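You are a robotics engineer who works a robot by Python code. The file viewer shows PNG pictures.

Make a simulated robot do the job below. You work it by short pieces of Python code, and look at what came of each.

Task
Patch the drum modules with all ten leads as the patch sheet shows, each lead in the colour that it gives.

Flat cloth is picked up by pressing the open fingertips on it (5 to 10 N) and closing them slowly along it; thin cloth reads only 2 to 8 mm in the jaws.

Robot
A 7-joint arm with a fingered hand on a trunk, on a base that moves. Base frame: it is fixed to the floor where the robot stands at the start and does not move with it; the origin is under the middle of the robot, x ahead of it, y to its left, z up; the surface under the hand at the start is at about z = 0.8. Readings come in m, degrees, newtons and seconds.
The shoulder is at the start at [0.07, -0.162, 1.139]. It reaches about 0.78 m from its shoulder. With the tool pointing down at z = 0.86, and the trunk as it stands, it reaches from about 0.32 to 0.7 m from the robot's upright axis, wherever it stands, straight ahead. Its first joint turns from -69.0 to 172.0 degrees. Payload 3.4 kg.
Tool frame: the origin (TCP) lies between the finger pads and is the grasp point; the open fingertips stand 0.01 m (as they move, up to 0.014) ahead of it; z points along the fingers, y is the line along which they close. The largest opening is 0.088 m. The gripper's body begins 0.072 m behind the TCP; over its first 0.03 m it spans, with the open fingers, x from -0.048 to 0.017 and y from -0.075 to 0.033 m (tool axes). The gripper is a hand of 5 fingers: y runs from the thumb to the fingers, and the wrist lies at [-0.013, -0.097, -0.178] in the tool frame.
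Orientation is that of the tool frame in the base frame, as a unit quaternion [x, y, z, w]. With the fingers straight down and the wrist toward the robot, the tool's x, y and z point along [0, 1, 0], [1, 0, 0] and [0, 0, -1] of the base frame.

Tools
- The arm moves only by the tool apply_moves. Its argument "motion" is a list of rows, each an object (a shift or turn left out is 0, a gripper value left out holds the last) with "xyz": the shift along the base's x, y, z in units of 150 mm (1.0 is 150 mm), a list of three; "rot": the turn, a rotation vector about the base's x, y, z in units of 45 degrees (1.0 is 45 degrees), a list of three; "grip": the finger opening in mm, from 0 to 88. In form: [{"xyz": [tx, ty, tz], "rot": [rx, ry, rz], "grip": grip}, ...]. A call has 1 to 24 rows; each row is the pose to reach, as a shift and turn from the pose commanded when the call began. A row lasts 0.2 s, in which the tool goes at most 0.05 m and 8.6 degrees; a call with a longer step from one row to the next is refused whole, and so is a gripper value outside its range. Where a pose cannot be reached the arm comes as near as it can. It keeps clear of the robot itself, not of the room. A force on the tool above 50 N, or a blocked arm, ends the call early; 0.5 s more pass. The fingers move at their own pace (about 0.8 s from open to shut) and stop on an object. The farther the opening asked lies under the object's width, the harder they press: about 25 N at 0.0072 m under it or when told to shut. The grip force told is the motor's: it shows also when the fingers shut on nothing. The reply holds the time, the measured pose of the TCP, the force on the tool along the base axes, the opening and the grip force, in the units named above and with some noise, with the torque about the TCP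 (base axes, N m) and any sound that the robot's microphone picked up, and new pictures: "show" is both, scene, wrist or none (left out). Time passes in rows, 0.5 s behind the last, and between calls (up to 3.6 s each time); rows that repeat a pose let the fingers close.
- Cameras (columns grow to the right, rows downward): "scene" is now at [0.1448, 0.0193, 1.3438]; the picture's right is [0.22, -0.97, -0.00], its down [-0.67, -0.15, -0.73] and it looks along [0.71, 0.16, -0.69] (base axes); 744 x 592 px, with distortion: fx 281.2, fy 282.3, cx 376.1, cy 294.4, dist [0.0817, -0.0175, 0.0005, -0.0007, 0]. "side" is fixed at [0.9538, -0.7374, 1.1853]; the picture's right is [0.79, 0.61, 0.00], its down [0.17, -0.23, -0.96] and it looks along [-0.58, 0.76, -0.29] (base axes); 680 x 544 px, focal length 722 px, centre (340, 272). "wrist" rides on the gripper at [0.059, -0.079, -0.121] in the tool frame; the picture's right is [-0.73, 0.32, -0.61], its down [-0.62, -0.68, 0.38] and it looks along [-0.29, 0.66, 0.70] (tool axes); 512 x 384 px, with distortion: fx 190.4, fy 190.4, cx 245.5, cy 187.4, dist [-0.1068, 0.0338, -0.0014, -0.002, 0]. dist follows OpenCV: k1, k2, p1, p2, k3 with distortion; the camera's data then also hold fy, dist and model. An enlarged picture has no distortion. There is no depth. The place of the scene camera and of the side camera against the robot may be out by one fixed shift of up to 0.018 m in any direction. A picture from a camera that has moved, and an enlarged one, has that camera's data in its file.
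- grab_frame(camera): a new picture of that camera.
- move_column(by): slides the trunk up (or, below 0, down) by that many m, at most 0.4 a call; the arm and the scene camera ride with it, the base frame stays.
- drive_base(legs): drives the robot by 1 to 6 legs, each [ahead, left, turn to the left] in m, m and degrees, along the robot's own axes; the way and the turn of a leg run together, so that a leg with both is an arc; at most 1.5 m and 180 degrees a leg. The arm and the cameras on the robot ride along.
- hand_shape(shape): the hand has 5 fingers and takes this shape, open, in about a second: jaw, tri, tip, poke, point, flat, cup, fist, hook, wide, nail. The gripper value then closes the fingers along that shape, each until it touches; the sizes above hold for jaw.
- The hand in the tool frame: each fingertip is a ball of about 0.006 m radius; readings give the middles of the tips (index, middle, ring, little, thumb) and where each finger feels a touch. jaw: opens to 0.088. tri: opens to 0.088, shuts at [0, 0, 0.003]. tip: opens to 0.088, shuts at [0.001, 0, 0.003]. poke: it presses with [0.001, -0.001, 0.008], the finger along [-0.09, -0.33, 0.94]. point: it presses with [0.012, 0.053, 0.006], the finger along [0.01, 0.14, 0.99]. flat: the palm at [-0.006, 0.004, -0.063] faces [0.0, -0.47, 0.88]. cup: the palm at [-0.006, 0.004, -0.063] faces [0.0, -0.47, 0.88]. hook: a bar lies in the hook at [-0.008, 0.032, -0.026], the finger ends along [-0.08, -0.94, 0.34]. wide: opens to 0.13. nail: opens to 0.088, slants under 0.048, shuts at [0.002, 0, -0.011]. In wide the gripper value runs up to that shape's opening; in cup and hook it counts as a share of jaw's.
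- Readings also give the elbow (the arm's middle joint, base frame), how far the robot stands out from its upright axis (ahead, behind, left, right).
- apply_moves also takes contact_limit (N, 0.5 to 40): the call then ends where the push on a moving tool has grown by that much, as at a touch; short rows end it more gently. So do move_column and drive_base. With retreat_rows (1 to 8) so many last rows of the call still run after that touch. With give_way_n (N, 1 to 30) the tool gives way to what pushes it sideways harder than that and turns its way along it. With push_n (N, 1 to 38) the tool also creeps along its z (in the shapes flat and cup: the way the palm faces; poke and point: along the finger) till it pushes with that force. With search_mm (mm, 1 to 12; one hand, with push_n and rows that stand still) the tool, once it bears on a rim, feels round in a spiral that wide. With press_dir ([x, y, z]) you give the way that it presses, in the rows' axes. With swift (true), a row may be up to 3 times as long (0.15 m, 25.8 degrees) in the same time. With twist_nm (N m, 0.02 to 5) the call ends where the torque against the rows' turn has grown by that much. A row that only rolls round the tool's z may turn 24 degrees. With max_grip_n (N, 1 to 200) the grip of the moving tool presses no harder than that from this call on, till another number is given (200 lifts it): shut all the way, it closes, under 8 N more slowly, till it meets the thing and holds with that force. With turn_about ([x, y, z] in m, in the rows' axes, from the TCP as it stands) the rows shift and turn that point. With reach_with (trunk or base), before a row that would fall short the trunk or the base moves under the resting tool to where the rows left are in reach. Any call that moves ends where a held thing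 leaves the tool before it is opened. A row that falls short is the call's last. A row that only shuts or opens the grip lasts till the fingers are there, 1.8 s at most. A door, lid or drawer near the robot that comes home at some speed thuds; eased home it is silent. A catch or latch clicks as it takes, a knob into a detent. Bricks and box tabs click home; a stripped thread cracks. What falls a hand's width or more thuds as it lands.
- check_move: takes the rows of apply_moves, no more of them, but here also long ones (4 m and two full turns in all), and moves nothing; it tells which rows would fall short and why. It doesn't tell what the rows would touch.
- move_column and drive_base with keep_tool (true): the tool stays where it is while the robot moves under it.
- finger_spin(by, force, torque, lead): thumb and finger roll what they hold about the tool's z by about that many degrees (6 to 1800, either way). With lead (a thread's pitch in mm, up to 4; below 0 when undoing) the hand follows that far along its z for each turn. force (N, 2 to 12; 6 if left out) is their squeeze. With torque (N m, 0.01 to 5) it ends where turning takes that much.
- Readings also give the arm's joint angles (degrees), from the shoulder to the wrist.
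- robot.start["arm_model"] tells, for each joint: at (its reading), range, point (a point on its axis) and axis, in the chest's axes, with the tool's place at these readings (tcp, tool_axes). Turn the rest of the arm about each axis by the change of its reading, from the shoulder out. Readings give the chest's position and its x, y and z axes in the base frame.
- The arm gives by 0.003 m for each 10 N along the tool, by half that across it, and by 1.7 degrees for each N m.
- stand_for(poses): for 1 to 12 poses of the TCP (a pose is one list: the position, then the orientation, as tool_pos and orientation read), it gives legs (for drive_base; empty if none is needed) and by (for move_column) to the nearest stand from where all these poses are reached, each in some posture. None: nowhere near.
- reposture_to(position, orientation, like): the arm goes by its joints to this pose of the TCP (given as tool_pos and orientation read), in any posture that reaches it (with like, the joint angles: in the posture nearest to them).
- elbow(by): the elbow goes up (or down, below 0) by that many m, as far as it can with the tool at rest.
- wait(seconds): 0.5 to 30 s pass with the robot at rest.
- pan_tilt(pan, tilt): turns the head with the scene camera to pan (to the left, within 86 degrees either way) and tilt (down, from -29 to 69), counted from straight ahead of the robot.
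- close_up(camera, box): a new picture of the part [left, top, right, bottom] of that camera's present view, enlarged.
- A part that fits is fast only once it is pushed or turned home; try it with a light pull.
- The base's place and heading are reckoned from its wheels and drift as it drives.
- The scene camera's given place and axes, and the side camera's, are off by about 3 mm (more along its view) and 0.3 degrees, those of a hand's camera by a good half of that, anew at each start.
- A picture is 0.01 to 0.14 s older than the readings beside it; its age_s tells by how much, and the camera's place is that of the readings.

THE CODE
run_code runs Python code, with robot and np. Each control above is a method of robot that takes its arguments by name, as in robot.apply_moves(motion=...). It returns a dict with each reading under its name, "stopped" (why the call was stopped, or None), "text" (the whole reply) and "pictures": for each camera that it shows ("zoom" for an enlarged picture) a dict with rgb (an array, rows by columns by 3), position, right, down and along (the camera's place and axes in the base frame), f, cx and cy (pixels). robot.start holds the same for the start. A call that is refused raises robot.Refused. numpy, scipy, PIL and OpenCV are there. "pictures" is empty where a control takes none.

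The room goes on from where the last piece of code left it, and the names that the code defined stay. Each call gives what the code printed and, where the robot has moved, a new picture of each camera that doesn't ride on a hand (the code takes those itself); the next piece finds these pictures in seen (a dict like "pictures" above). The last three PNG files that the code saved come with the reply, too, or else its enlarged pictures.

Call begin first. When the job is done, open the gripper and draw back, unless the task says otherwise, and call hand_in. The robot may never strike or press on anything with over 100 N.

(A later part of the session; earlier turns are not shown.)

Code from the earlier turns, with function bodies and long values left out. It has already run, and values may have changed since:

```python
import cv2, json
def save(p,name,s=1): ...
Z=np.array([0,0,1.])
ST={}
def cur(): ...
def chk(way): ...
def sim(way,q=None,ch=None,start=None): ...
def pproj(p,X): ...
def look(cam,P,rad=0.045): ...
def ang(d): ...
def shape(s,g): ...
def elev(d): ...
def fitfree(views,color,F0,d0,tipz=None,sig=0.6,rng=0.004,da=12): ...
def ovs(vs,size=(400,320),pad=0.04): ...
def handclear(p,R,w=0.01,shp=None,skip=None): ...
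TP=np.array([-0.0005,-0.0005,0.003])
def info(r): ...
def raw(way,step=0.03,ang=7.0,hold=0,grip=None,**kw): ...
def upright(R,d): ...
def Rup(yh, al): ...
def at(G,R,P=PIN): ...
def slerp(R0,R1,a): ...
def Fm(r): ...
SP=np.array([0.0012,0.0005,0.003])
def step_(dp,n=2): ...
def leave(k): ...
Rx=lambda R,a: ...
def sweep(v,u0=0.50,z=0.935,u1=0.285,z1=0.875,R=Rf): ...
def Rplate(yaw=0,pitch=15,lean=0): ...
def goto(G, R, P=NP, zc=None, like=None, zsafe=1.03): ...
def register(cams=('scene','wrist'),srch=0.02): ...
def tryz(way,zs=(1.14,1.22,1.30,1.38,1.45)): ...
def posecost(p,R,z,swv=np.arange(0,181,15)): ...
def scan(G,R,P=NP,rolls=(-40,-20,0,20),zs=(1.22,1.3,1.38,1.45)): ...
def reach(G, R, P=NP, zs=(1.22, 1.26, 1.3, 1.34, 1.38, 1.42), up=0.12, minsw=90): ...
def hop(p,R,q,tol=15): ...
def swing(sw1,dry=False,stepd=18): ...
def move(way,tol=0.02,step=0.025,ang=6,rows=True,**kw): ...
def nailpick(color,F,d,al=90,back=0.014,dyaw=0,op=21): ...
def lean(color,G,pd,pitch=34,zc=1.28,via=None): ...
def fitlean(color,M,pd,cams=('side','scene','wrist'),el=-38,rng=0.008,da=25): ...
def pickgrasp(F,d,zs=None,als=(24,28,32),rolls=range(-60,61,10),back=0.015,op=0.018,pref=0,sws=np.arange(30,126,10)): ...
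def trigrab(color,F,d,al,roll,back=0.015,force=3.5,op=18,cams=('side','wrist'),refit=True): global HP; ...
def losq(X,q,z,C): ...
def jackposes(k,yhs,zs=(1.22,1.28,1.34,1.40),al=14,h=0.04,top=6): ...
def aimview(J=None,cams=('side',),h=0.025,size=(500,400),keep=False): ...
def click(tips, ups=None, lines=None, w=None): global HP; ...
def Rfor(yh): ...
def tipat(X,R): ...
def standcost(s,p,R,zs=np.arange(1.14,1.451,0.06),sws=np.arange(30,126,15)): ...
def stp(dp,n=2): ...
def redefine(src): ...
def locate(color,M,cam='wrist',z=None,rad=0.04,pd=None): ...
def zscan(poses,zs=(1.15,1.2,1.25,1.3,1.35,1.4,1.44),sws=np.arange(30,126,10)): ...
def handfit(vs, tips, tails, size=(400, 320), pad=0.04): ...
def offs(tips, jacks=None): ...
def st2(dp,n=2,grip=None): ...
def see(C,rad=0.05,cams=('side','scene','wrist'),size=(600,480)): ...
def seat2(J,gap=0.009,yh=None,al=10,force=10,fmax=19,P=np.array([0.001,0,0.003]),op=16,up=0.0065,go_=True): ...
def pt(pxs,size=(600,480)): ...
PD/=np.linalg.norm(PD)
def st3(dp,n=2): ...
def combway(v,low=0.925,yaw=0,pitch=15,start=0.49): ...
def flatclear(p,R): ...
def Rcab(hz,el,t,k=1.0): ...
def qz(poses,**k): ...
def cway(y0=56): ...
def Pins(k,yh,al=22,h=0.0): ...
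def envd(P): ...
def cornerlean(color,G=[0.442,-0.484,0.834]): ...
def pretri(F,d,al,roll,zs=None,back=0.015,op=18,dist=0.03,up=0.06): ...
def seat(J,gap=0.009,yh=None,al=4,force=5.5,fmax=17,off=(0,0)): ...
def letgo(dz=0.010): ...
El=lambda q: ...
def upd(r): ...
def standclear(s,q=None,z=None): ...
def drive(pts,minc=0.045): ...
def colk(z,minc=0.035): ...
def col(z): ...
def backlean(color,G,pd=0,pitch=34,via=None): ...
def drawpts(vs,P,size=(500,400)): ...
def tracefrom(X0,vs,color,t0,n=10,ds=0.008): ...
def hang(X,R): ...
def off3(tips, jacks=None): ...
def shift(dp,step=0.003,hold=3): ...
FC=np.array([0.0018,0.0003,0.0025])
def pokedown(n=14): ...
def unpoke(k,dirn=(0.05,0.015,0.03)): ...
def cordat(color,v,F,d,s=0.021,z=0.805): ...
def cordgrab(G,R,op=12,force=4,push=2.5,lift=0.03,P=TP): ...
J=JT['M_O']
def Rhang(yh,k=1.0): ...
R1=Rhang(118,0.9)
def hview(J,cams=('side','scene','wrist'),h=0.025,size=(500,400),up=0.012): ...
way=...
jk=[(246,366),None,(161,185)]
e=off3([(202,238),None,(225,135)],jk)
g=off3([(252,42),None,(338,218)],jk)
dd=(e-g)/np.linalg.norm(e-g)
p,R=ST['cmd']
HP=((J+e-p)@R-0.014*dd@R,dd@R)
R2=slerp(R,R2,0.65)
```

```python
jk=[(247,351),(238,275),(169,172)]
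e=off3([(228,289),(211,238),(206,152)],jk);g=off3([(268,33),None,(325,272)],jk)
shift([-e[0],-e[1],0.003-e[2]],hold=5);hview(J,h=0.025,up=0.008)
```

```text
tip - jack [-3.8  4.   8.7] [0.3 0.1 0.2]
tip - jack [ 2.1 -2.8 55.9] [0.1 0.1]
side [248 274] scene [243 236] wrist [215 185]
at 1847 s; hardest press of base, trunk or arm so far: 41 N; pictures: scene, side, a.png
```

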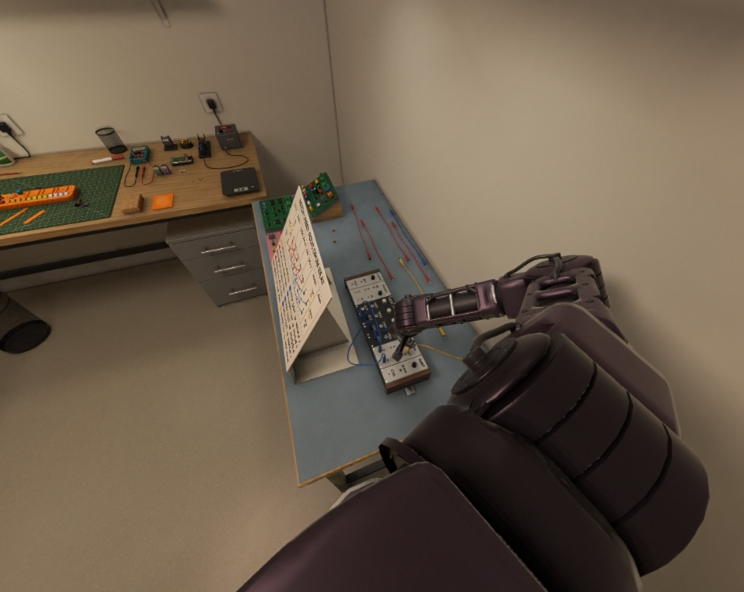

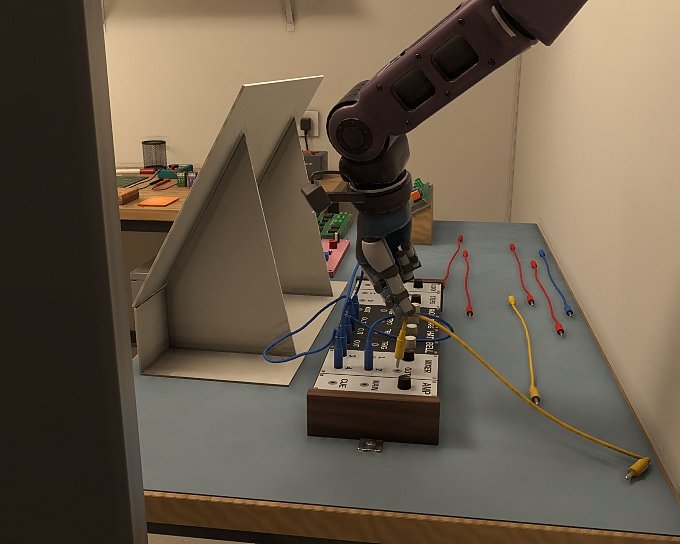

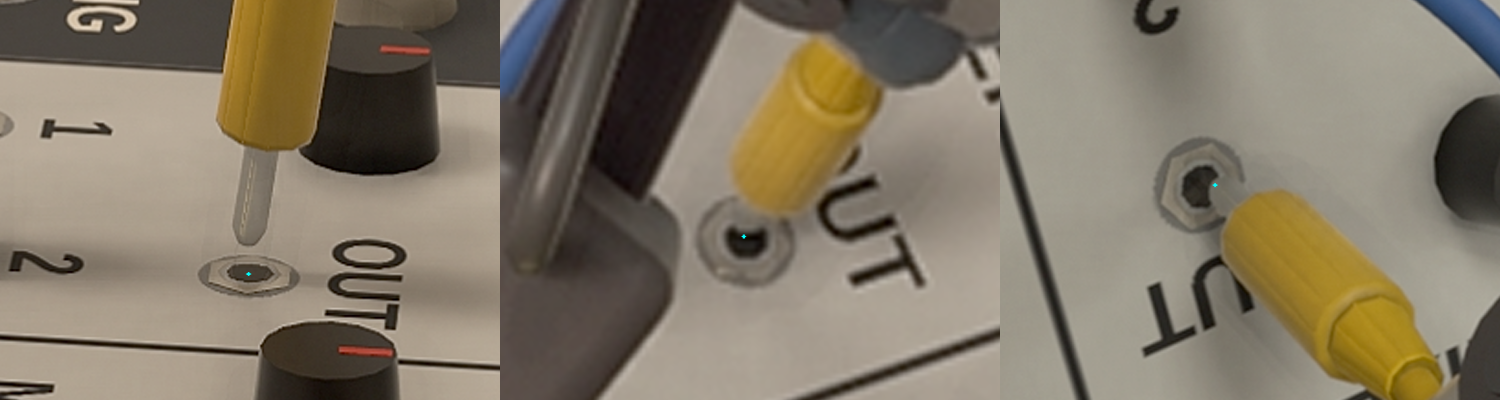

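```python
e=off3([(247,245),(248,226),(216,187)],[(249,275),(245,239),(200,185)])
shift([-e[0],-e[1],-e[2]-0.002],step=0.0012,hold=2)
for i in range(4): r=shift([-0.0021,0.0024,-0.0007],step=0.0015,hold=2);print(Fm(r).round(1),end=' ')
hview(J,h=0.05,up=0.036)
```

```text
tip - jack [-0.2  0.1  3.2] [0.1 0.3 0.3]
[-0.2 -0.1  0.4] [ 0.1  0.  -0.4] [0.2 0.  0.1] [ 0.1  0.2 -0.1] side [246 365] scene [235 281] wrist [172 157]
at 1854 s; hardest press of base, trunk or arm so far: 41 N; pictures: scene, side, a.png
```

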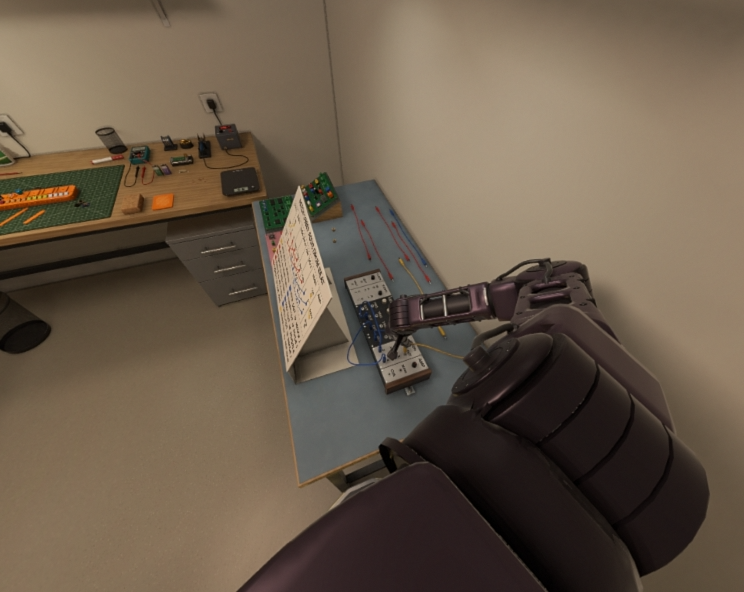

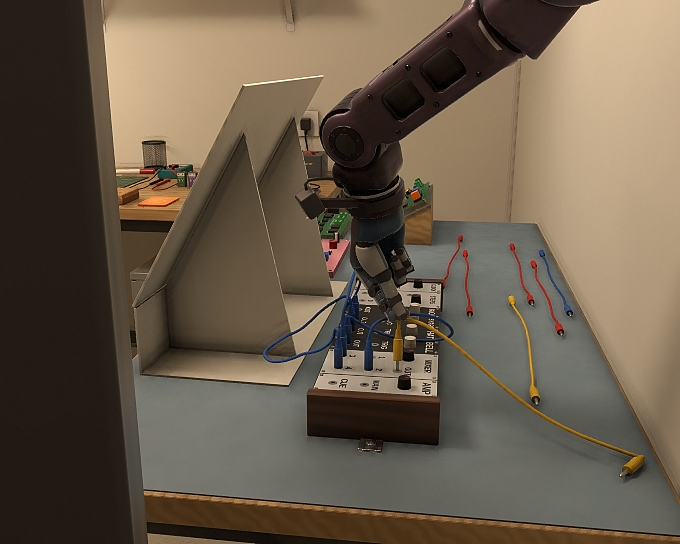

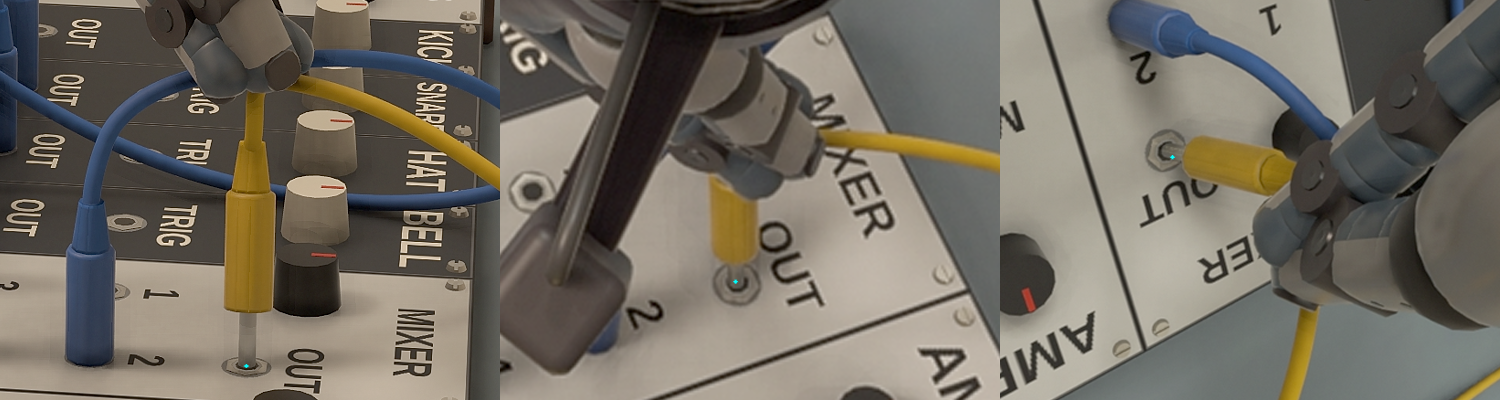

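```python
import time
print(SP,TP,FC,PD)
hview(J,h=0.04,up=0.025)
```

```text
[0.0012 0.0005 0.003 ] [-0.0005 -0.0005  0.003 ] [0.0018 0.0003 0.0025] [-0.09   -0.3299  0.9397]
side [246 344] scene [237 270] wrist [182 162]
at 1854 s; hardest press of base, trunk or arm so far: 41 N; pictures: a.png
```

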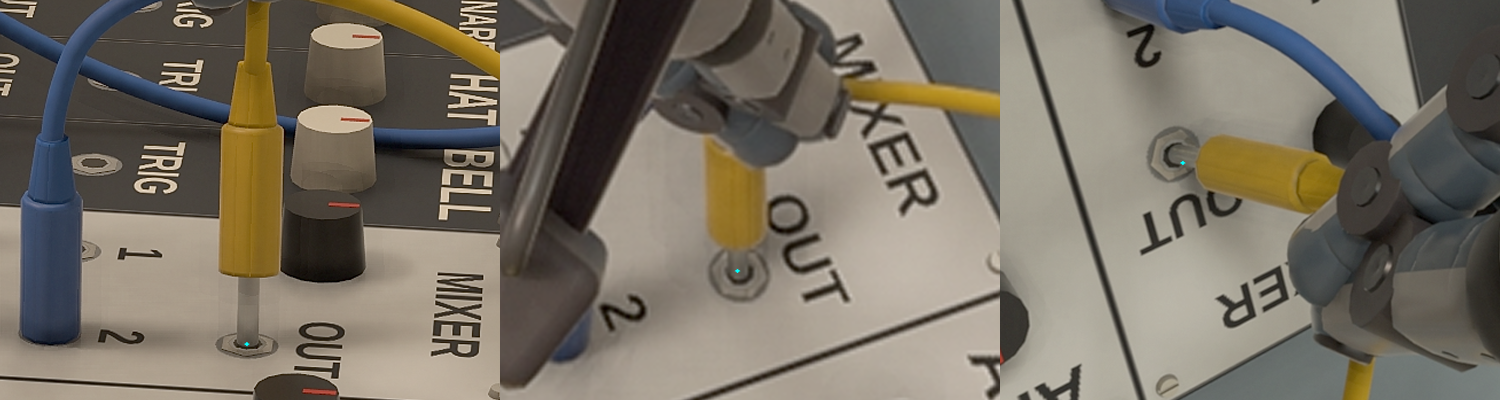

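```python
for i in range(3):
    r=shift([0,0,-0.0015],step=0.0008,hold=2);print(Fm(r).round(1),r.get('heard'));info(r)
    if Fm(r)[2]>2: break
hview(J,h=0.045,up=0.03)
```

```text
[-0.3 -0.2 -0.2] None
w 0.0000 g 4.1 F [-0.2 -0.6 -0.3] tips [[6.8, -2.6, 1.4], [-6.9, 3.1, 4.0], [0.8, -3.1, 3.0]] touch [None, None, None]  
[-0.   0.2  0.4] None
w 0.0000 g 4.3 F [0.2 0.1 0.6] tips [[6.8, -2.6, 1.4], [-6.9, 3.1, 4.0], [0.8, -3.1, 3.0]] touch [None, None, None]  
[ 0.  -0.2 -0. ] None
w 0.0000 g 4.0 F [-0.5 -0.1  0.4] tips [[6.8, -2.6, 1.4], [-6.9, 3.1, 4.0], [0.8, -3.1, 3.0]] touch [None, None, None]  
side [246 353] scene [236 275] wrist [176 160]
at 1857 s; hardest press of base, trunk or arm so far: 41 N; pictures: scene, side, a.png
```

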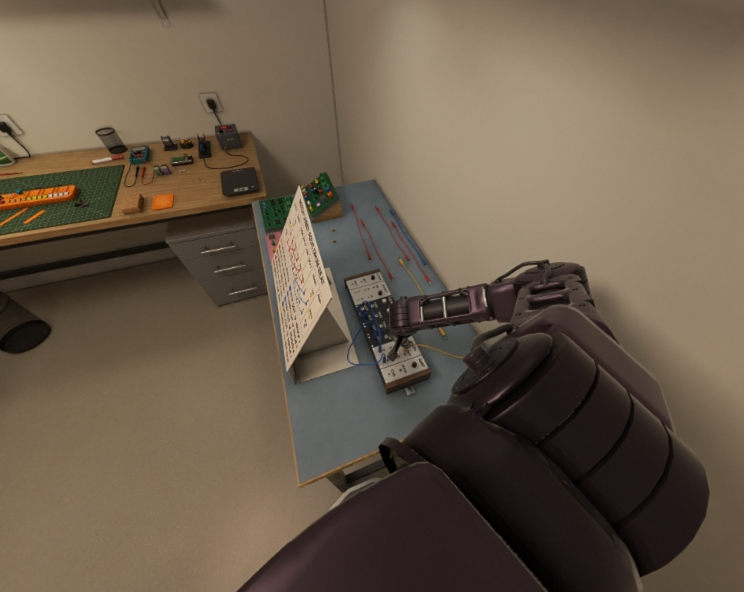

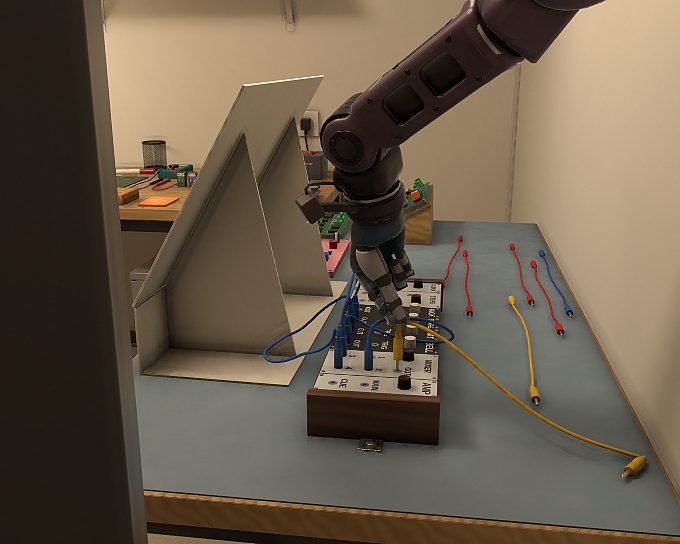

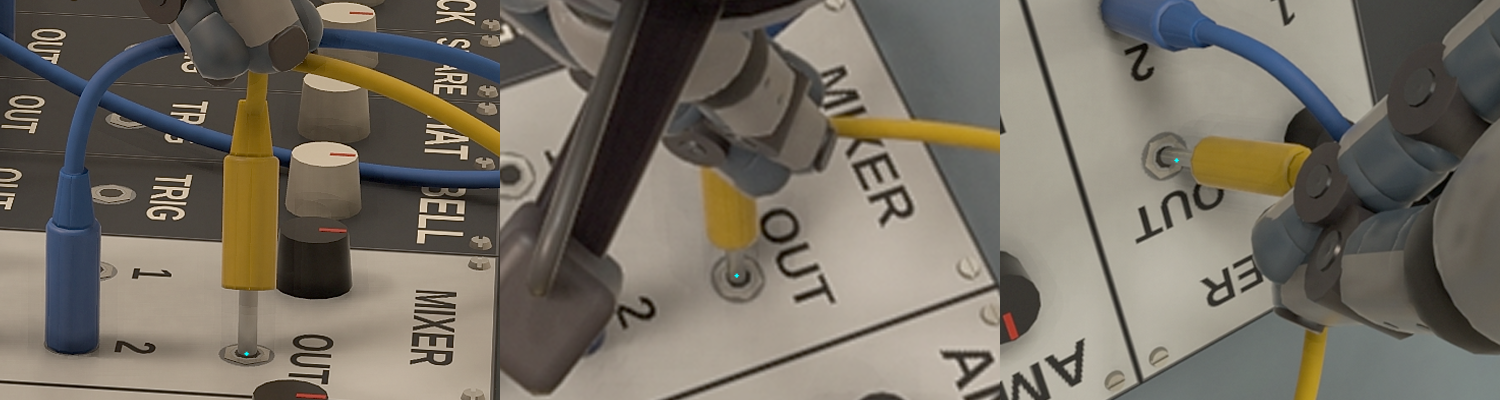

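```python
hview(J,h=0.012,up=0.003)
a=np.hstack([x[2] for x in ST['av']])
hview(J,h=0.022,up=0.052)
b=np.hstack([x[2] for x in ST['av']])
save(np.vstack([a,b]),'a.png')
p,R=cur();print(R.round(2))
for i in (0,1,4): print(((p+R@np.array(ST['r']['fingertips'][i])-J)*1e3).round(1))
```

```text
side [249 257] scene [245 228] wrist [222 185] 
side [236 743] scene [201 466] wrist [-12  58] 
[[-0.8  -0.36  0.47]
 [-0.51  0.83 -0.24]
 [-0.3  -0.43 -0.85]]
[-5.7 -8.8 63.9]
[ 4.5  2.3 63.4]
[ 0.1 -6.5 64.6]
at 1857 s; hardest press of base, trunk or arm so far: 41 N; pictures: a.png
```

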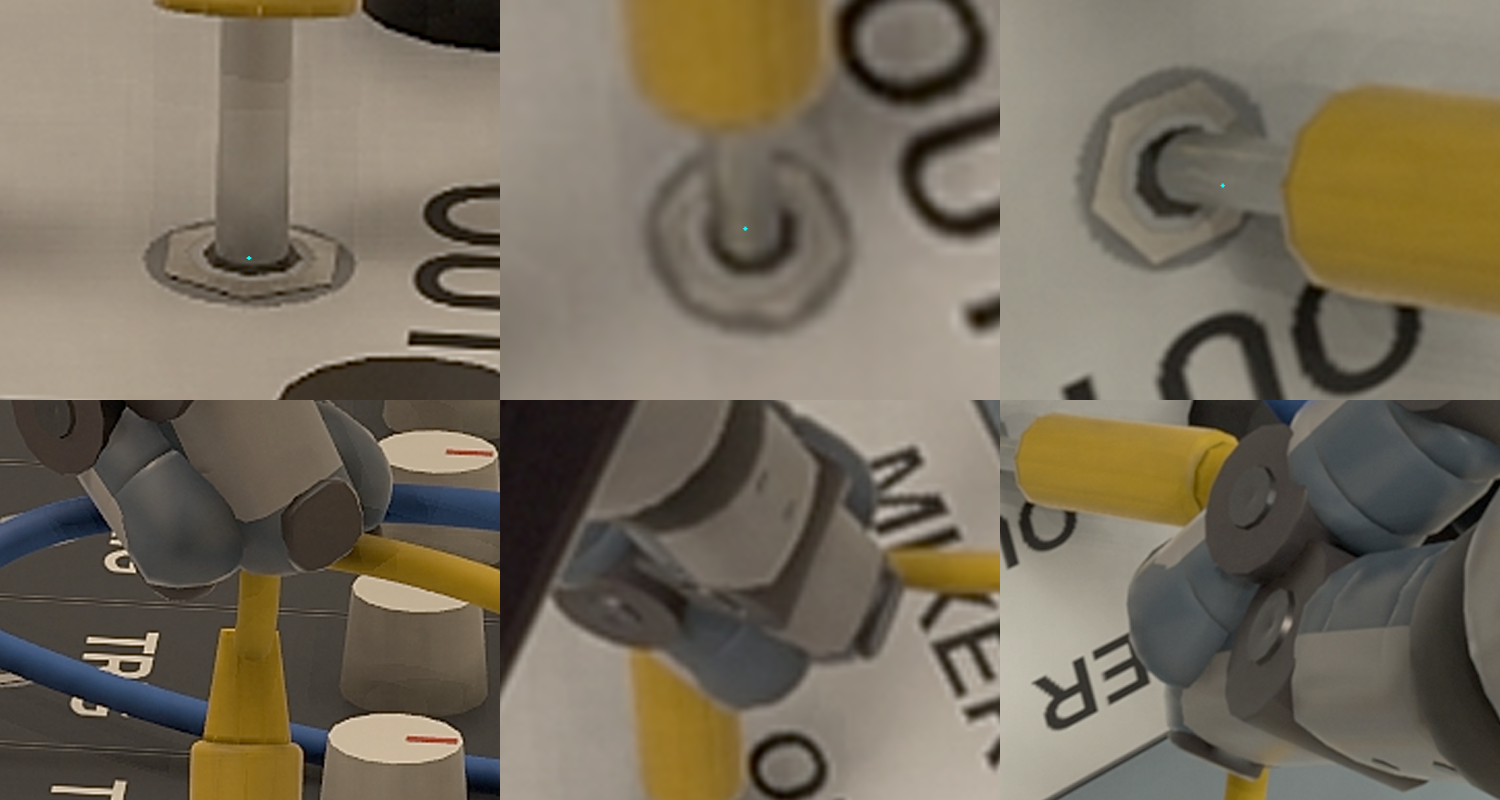

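```python
vs=[look(c,J+[0,0,0.028],0.04) for c in ('side','scene','wrist')]
F,d=fitfree(vs,'y',J+[0,0,0.012],-Z,rng=0.003,da=25)
print(((F+0.014*d-J)*1e3).round(1),'top',((F-0.034*d-J)*1e3).round(1))
save(np.hstack(ovs(vs,(500,400),0.04)),'a.png')
```

```text
tip [ 0.4318 -0.3583  0.8492] ang 75.1 el -64.3 n 120 score 0.389 offs [ 2.2 -0.4  0.1 -0.1 -2.  -4. ]
[ 0.8 11.2  0.5] top [-4.5 -8.9 43.7]
at 1857 s; hardest press of base, trunk or arm so far: 41 N; pictures: a.png
```

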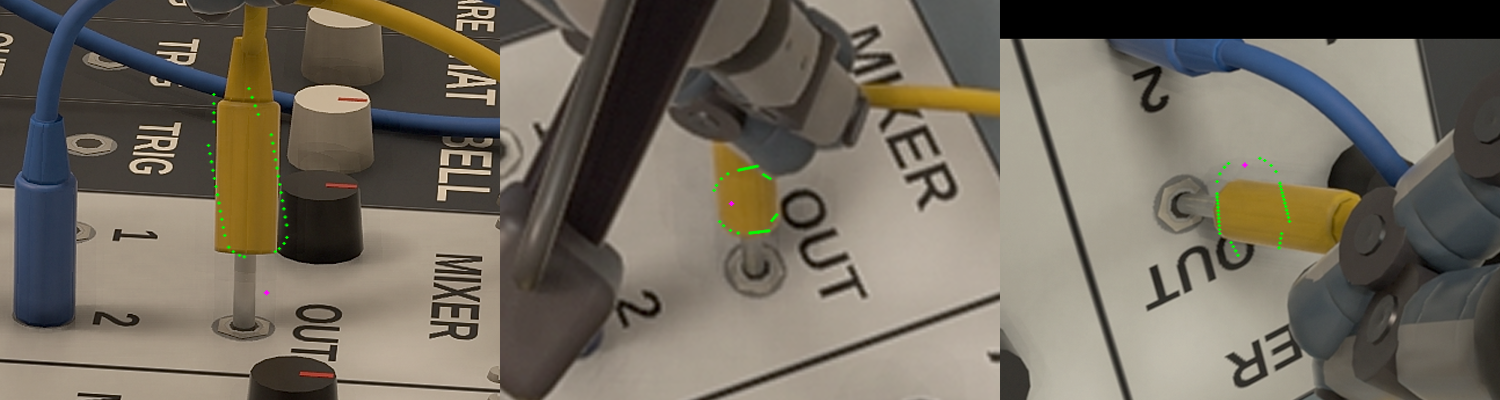

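```python
hview(J,h=0.035,up=0.025)
for v,A,im in ST['av']:
    print(v['cam'],(v['position']-J).round(3),[ (A@[*pproj(v,(J+[0,0,z])[None])[0],1]).round(0) for z in (0,0.012,0.036,0.046)])
```

```text
side [246 364] scene [235 280] wrist [171 157] 
side [ 0.043 -0.736  0.333] [array([246., 364.]), array([248., 286.]), array([252., 127.]), array([254.,  60.])]
scene [-0.209 -0.319  0.756] [array([235., 280.]), array([242., 242.]), array([257., 163.]), array([263., 129.])]
wrist [-0.081 -0.071  0.186] [array([171., 157.]), array([207., 177.]), array([290., 222.]), array([330., 244.])]
at 1857 s; hardest press of base, trunk or arm so far: 41 N; pictures: a.png
```

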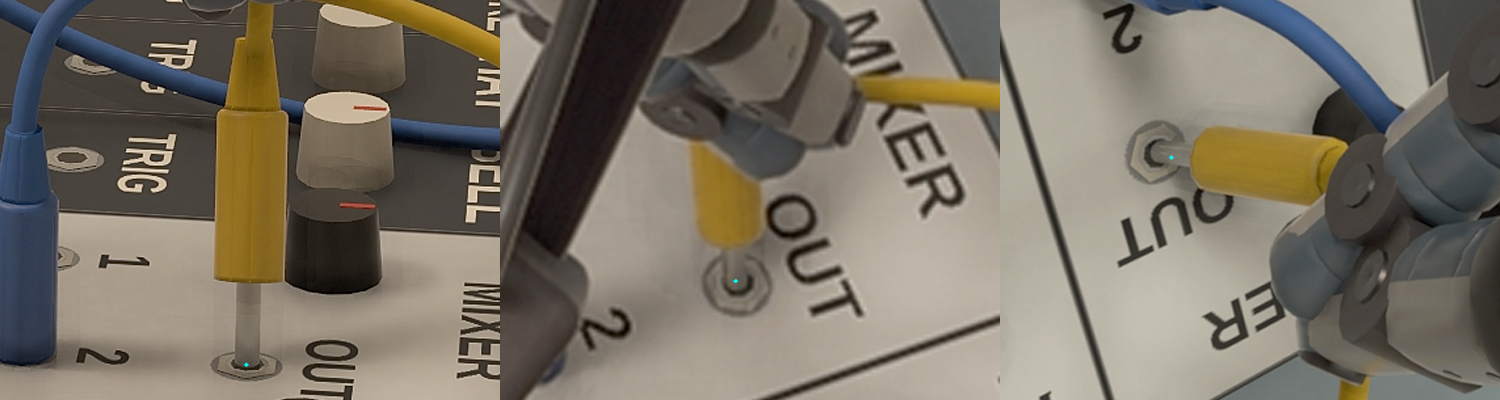

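```python
off3([(253,110),None,(317,170)],[(246,365),None,(156,152)])
off3([(250,280),(230,237),(203,160)],[(246,365),(237,284),(156,152)])
print(ST['av'][1][0]['right'],ST['av'][2][0]['right'],ST['av'][2][0]['down'])
```

```text
tip - jack [-1.4  9.3 34.2] [1.2 1.2]
tip - jack [-0.6  2.4 11.6] [0.8 0.6 0.2]
[ 0.9388 -0.3445  0.0023] [0.1839 0.7826 0.5947] [ 0.9281 -0.3376  0.1573]
at 1857 s; hardest press of base, trunk or arm so far: 41 N; pictures: none, as the robot has not moved
```

```python
r=shift([0.001,-0.008,0.001],step=0.002,hold=2);print(Fm(r).round(1));info(r)
hview(J,h=0.045,up=0.03)
for v,A,im in ST['av']:
    print(v['cam'],[ (A@[*pproj(v,(J+[0,0,z])[None])[0],1]).round(0) for z in (0,0.012,0.036,0.046)])
```

```text
[-0.2  0.   0. ]
w 0.0000 g 3.9 F [ 0.3 -0.5  0.2] tips [[6.8, -2.6, 1.4], [-6.9, 3.1, 4.0], [0.8, -3.1, 3.0]] touch [None, None, None]  
side [246 353] scene [236 275] wrist [173 163] 
side [array([246., 353.]), array([248., 292.]), array([251., 169.]), array([252., 117.])]
scene [array([236., 275.]), array([242., 246.]), array([253., 184.]), array([258., 158.])]
wrist [array([173., 163.]), array([202., 177.]), array([268., 208.]), array([299., 224.])]
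at 1859 s; hardest press of base, trunk or arm so far: 41 N; pictures: scene, side, a.png
```

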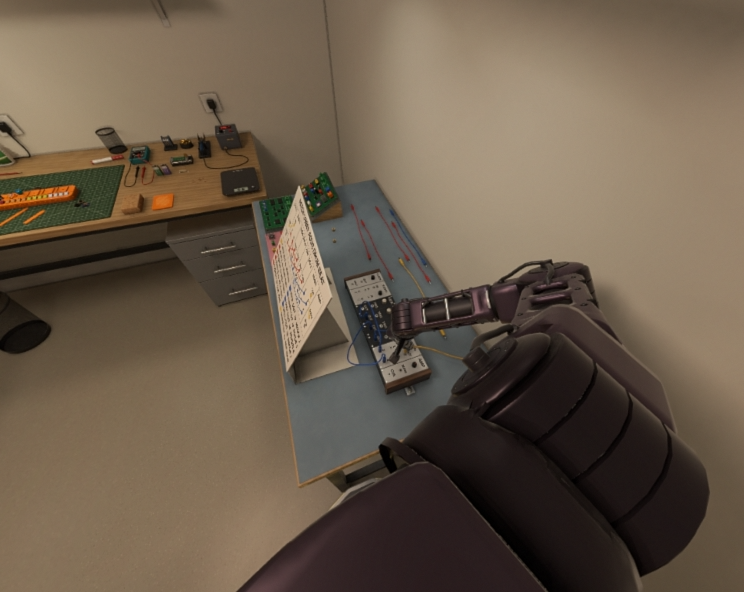

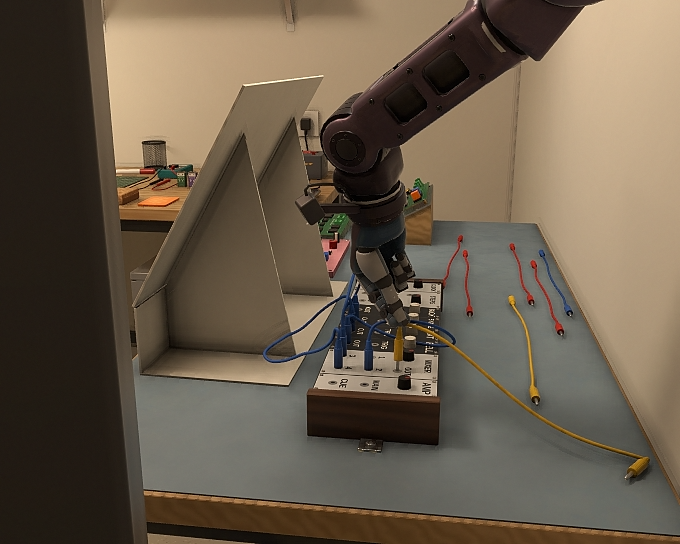

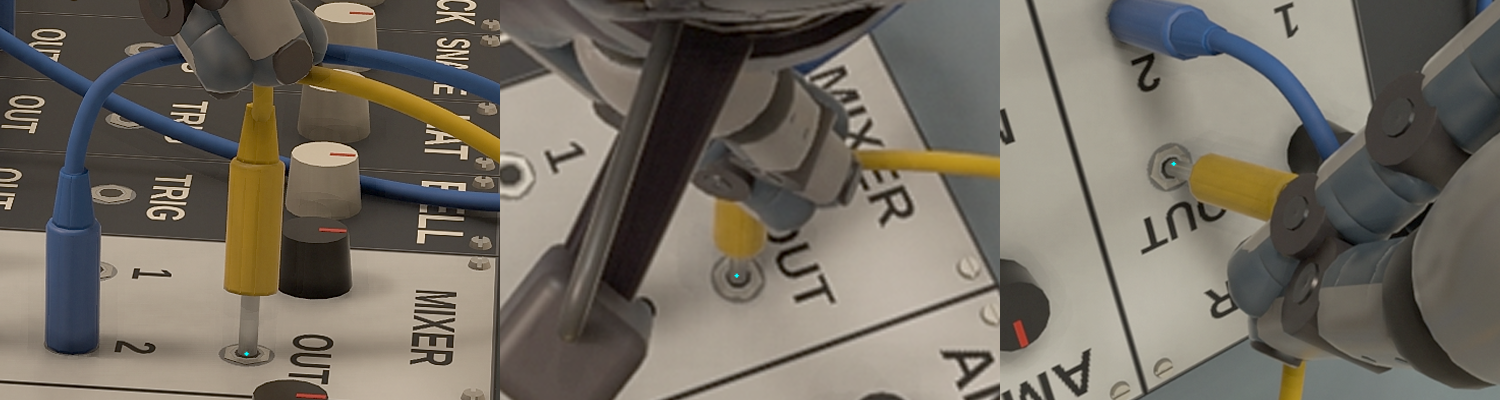

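```python
def upv(J,h=0.045,up=0.03,zs=(0,0.012,0.036,0.046)):
    hview(J,h=h,up=up);ims=[]
    for v,A,im in ST['av']:
        for z in zs[1:]:
            uv=A@[*pproj(v,(J+[0,0,z])[None])[0],1];cv2.circle(im,tuple(int(round(t*8)) for t in uv),12,(0,255,0),-1,cv2.LINE_AA,3)
        ims.append(im)
    save(np.hstack(ims),'a.png')
r=shift([-0.0015,-0.008,0.0],step=0.002,hold=2);r=shift([0,0,-0.001],hold=2);print(Fm(r).round(1));info(r)
upv(J)
```

```text
[ 0.  -0.6 -0.1]
w 0.0000 g 3.3 F [-0.1 -0.3 -0.3] tips [[6.8, -2.6, 1.4], [-6.9, 3.1, 4.0], [0.8, -3.1, 3.0]] touch [None, None, None]  
side [246 353] scene [236 275] wrist [168 164]
at 1861 s; hardest press of base, trunk or arm so far: 41 N; pictures: scene, side, a.png
```

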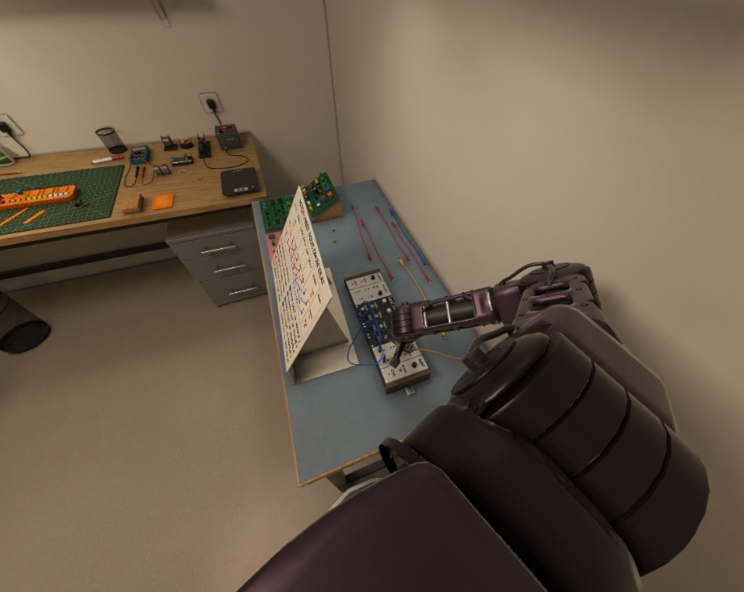

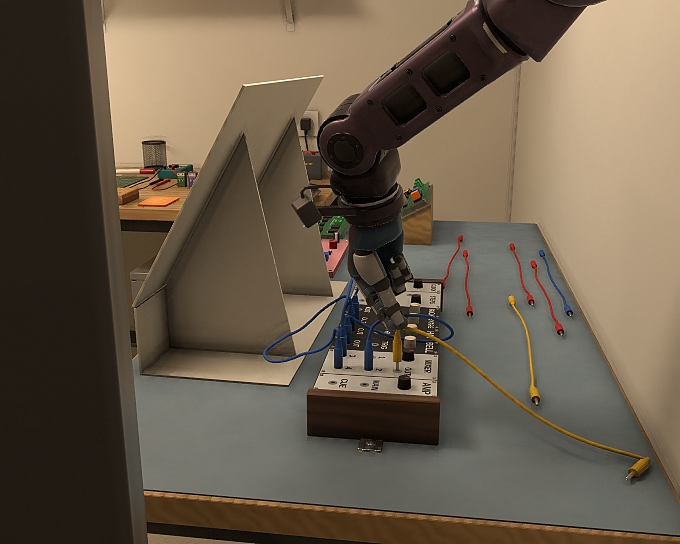

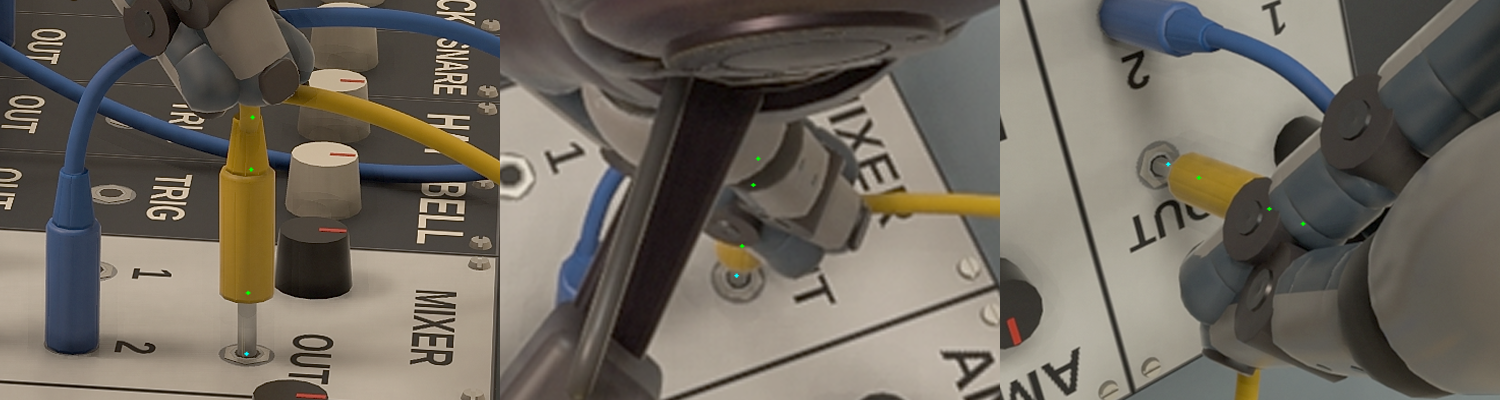

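```python
r=shift([0.0003,-0.0005,-0.002],step=0.001,hold=3);print(Fm(r).round(1));info(r)
upv(J)
```

```text
[0.5 0.  0.3]
w 0.0000 g 3.9 F [0.4 0.5 0.2] tips [[6.8, -2.6, 1.4], [-6.9, 3.1, 4.0], [0.8, -3.1, 3.0]] touch [None, None, None]  
side [246 353] scene [236 275] wrist [167 164]
at 1863 s; hardest press of base, trunk or arm so far: 41 N; pictures: scene, side, a.png
```

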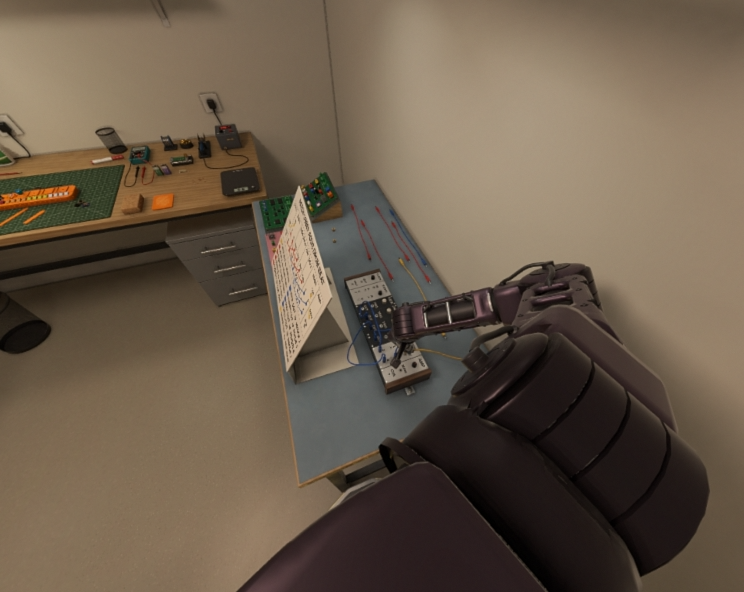

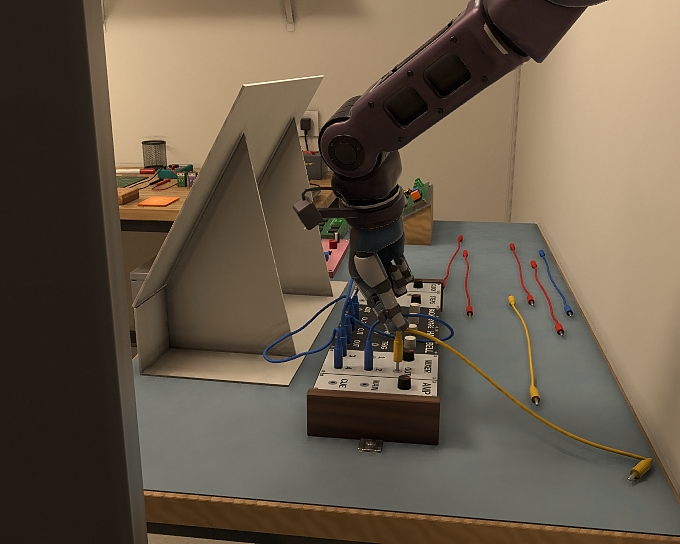

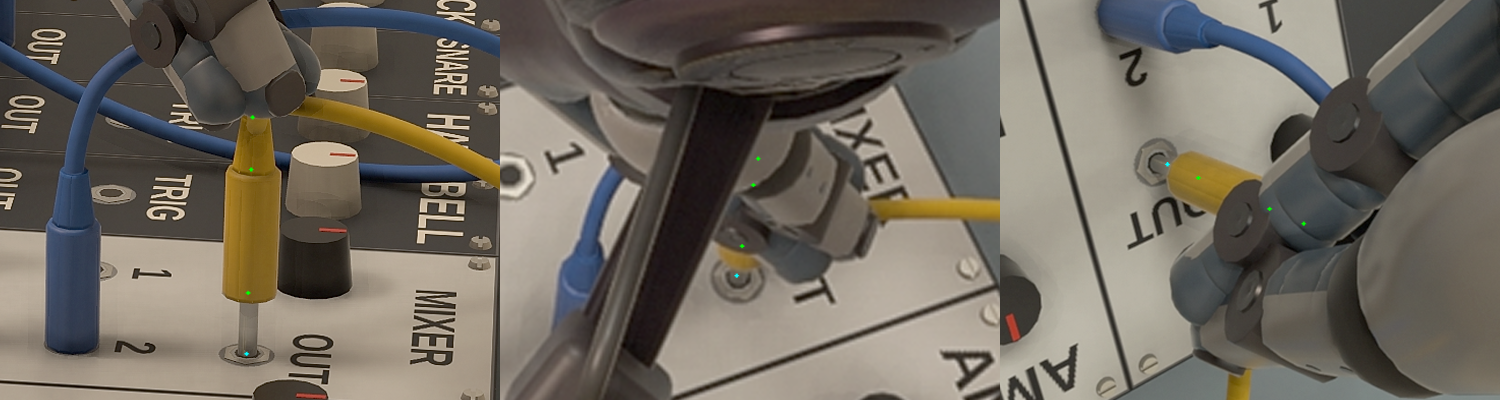

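```python
p,R=ST['cmd']
r=raw([(p-0.002*R[:,1],R)],step=0.001,hold=2,grip=5);info(r)
upv(J,h=0.055,up=0.035)
```

```text
w 0.0045 g 0.1 F [ 0.  -0.4 -0.6] tips [[7.0, 8.9, 2.4], [-7.6, 8.0, 4.4], [0.0, -8.5, 3.1]] touch [None, None, None]  
side [246 346] scene [237 272] wrist [171 167]
at 1865 s; hardest press of base, trunk or arm so far: 41 N; pictures: scene, side, a.png
```

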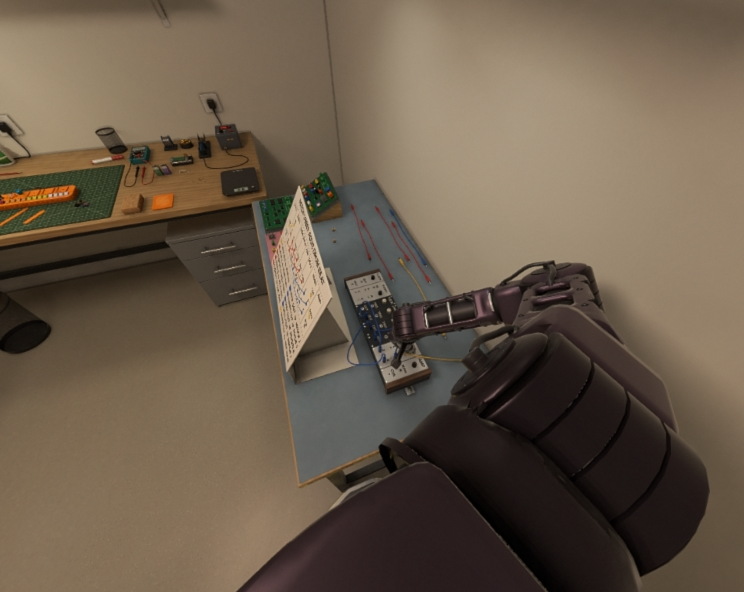

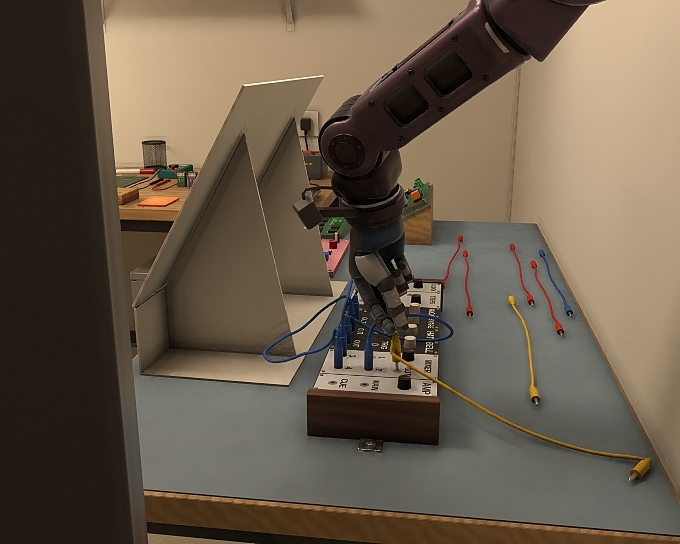

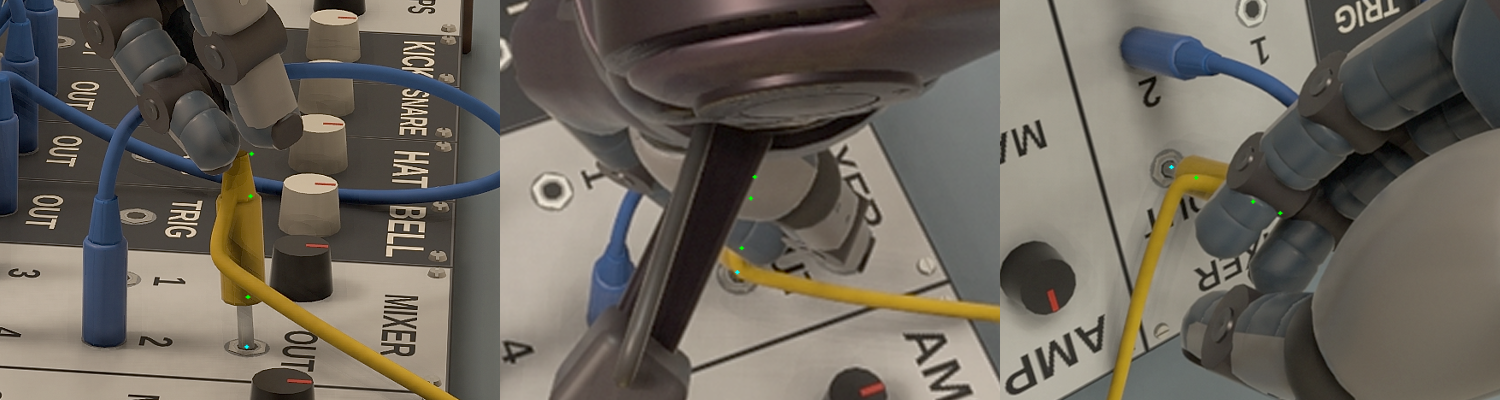

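```python
p,R=ST['cmd']
r=raw([(p+[0,-0.005,0.035],R)],step=0.005,hold=2,contact_limit=3);info(r)
upv(J,h=0.05,up=0.03)
```

```text
w 0.0045 g 0.0 F [-0.6  0.5 -0.4] tips [[7.0, 8.9, 2.4], [-7.6, 8.0, 4.4], [0.0, -8.5, 3.1]] touch [None, None, None]  
side [247 338] scene [238 268] wrist [181 173]
at 1867 s; hardest press of base, trunk or arm so far: 41 N; pictures: scene, side, a.png
```

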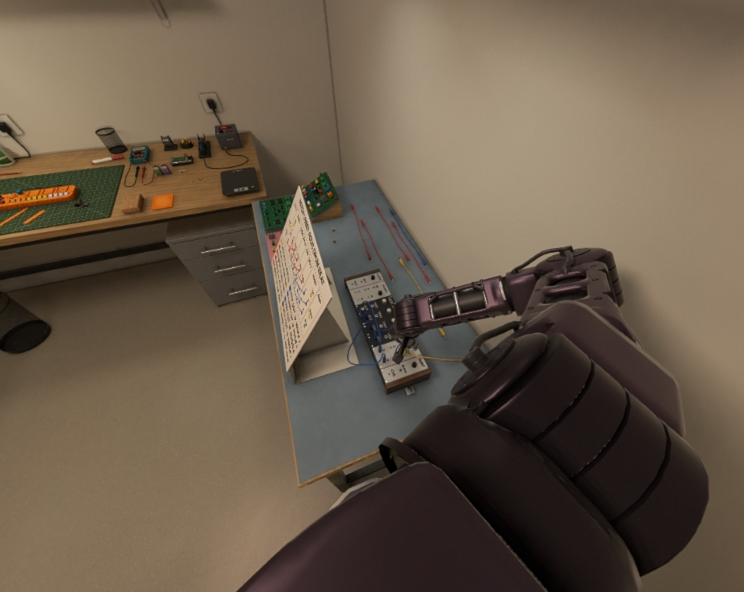

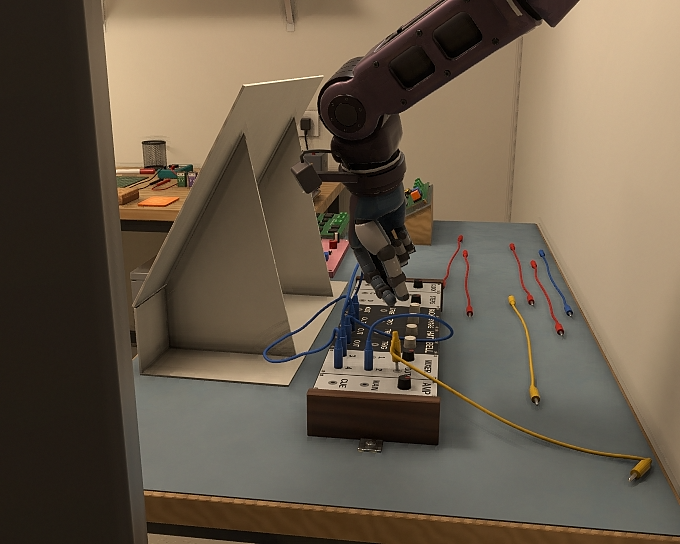

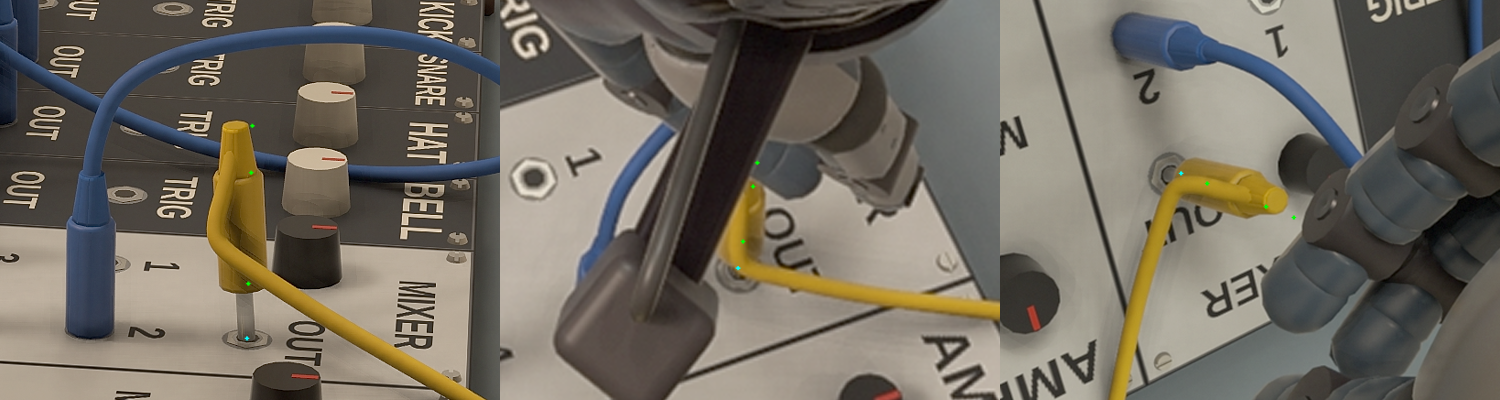

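```python
top=off3([(236,125),None,(273,202)],[(247,339),None,(167,174)])
p,R=ST['cmd'];r=raw([(p+[0,0,0.02],R)],step=0.005,hold=1)
shape('poke',0);print(np.array(ST['r']['fingertips']).round(4))
Rp=upright(Rup(112,0),PD);print(Rp.round(2))
way=[at(J+top+[0,0,0.04],Rp,FC),at(J+top+[0,0,0.016],Rp,FC)];print(sim(way),chk(way)[:80])
```

```text
tip - jack [-3.4 -0.6 46.2] [0.3 0.3]
[[ 0.0012  0.0006  0.0014]
 [-0.0089 -0.0034 -0.0398]
 [-0.0212 -0.0066 -0.0465]
 [-0.0306 -0.007  -0.0518]
 [ 0.0046 -0.0019 -0.035 ]]
[[-0.92 -0.34 -0.21]
 [-0.39  0.88  0.27]
 [ 0.09  0.33 -0.94]]
{'q': array([-31.,  33.,  11.,  86., -79.,  16., 116.]), 'arm': 0.04, 'hand': 0.097, 'marg': 26, 'err': 0.0, 'jump': 29, 'sw': 77} every row is in reach
fingertips at the last pose, as now bent (base frame): [[0
at 1871 s; hardest press of base, trunk or arm so far: 41 N; pictures: scene, side
```

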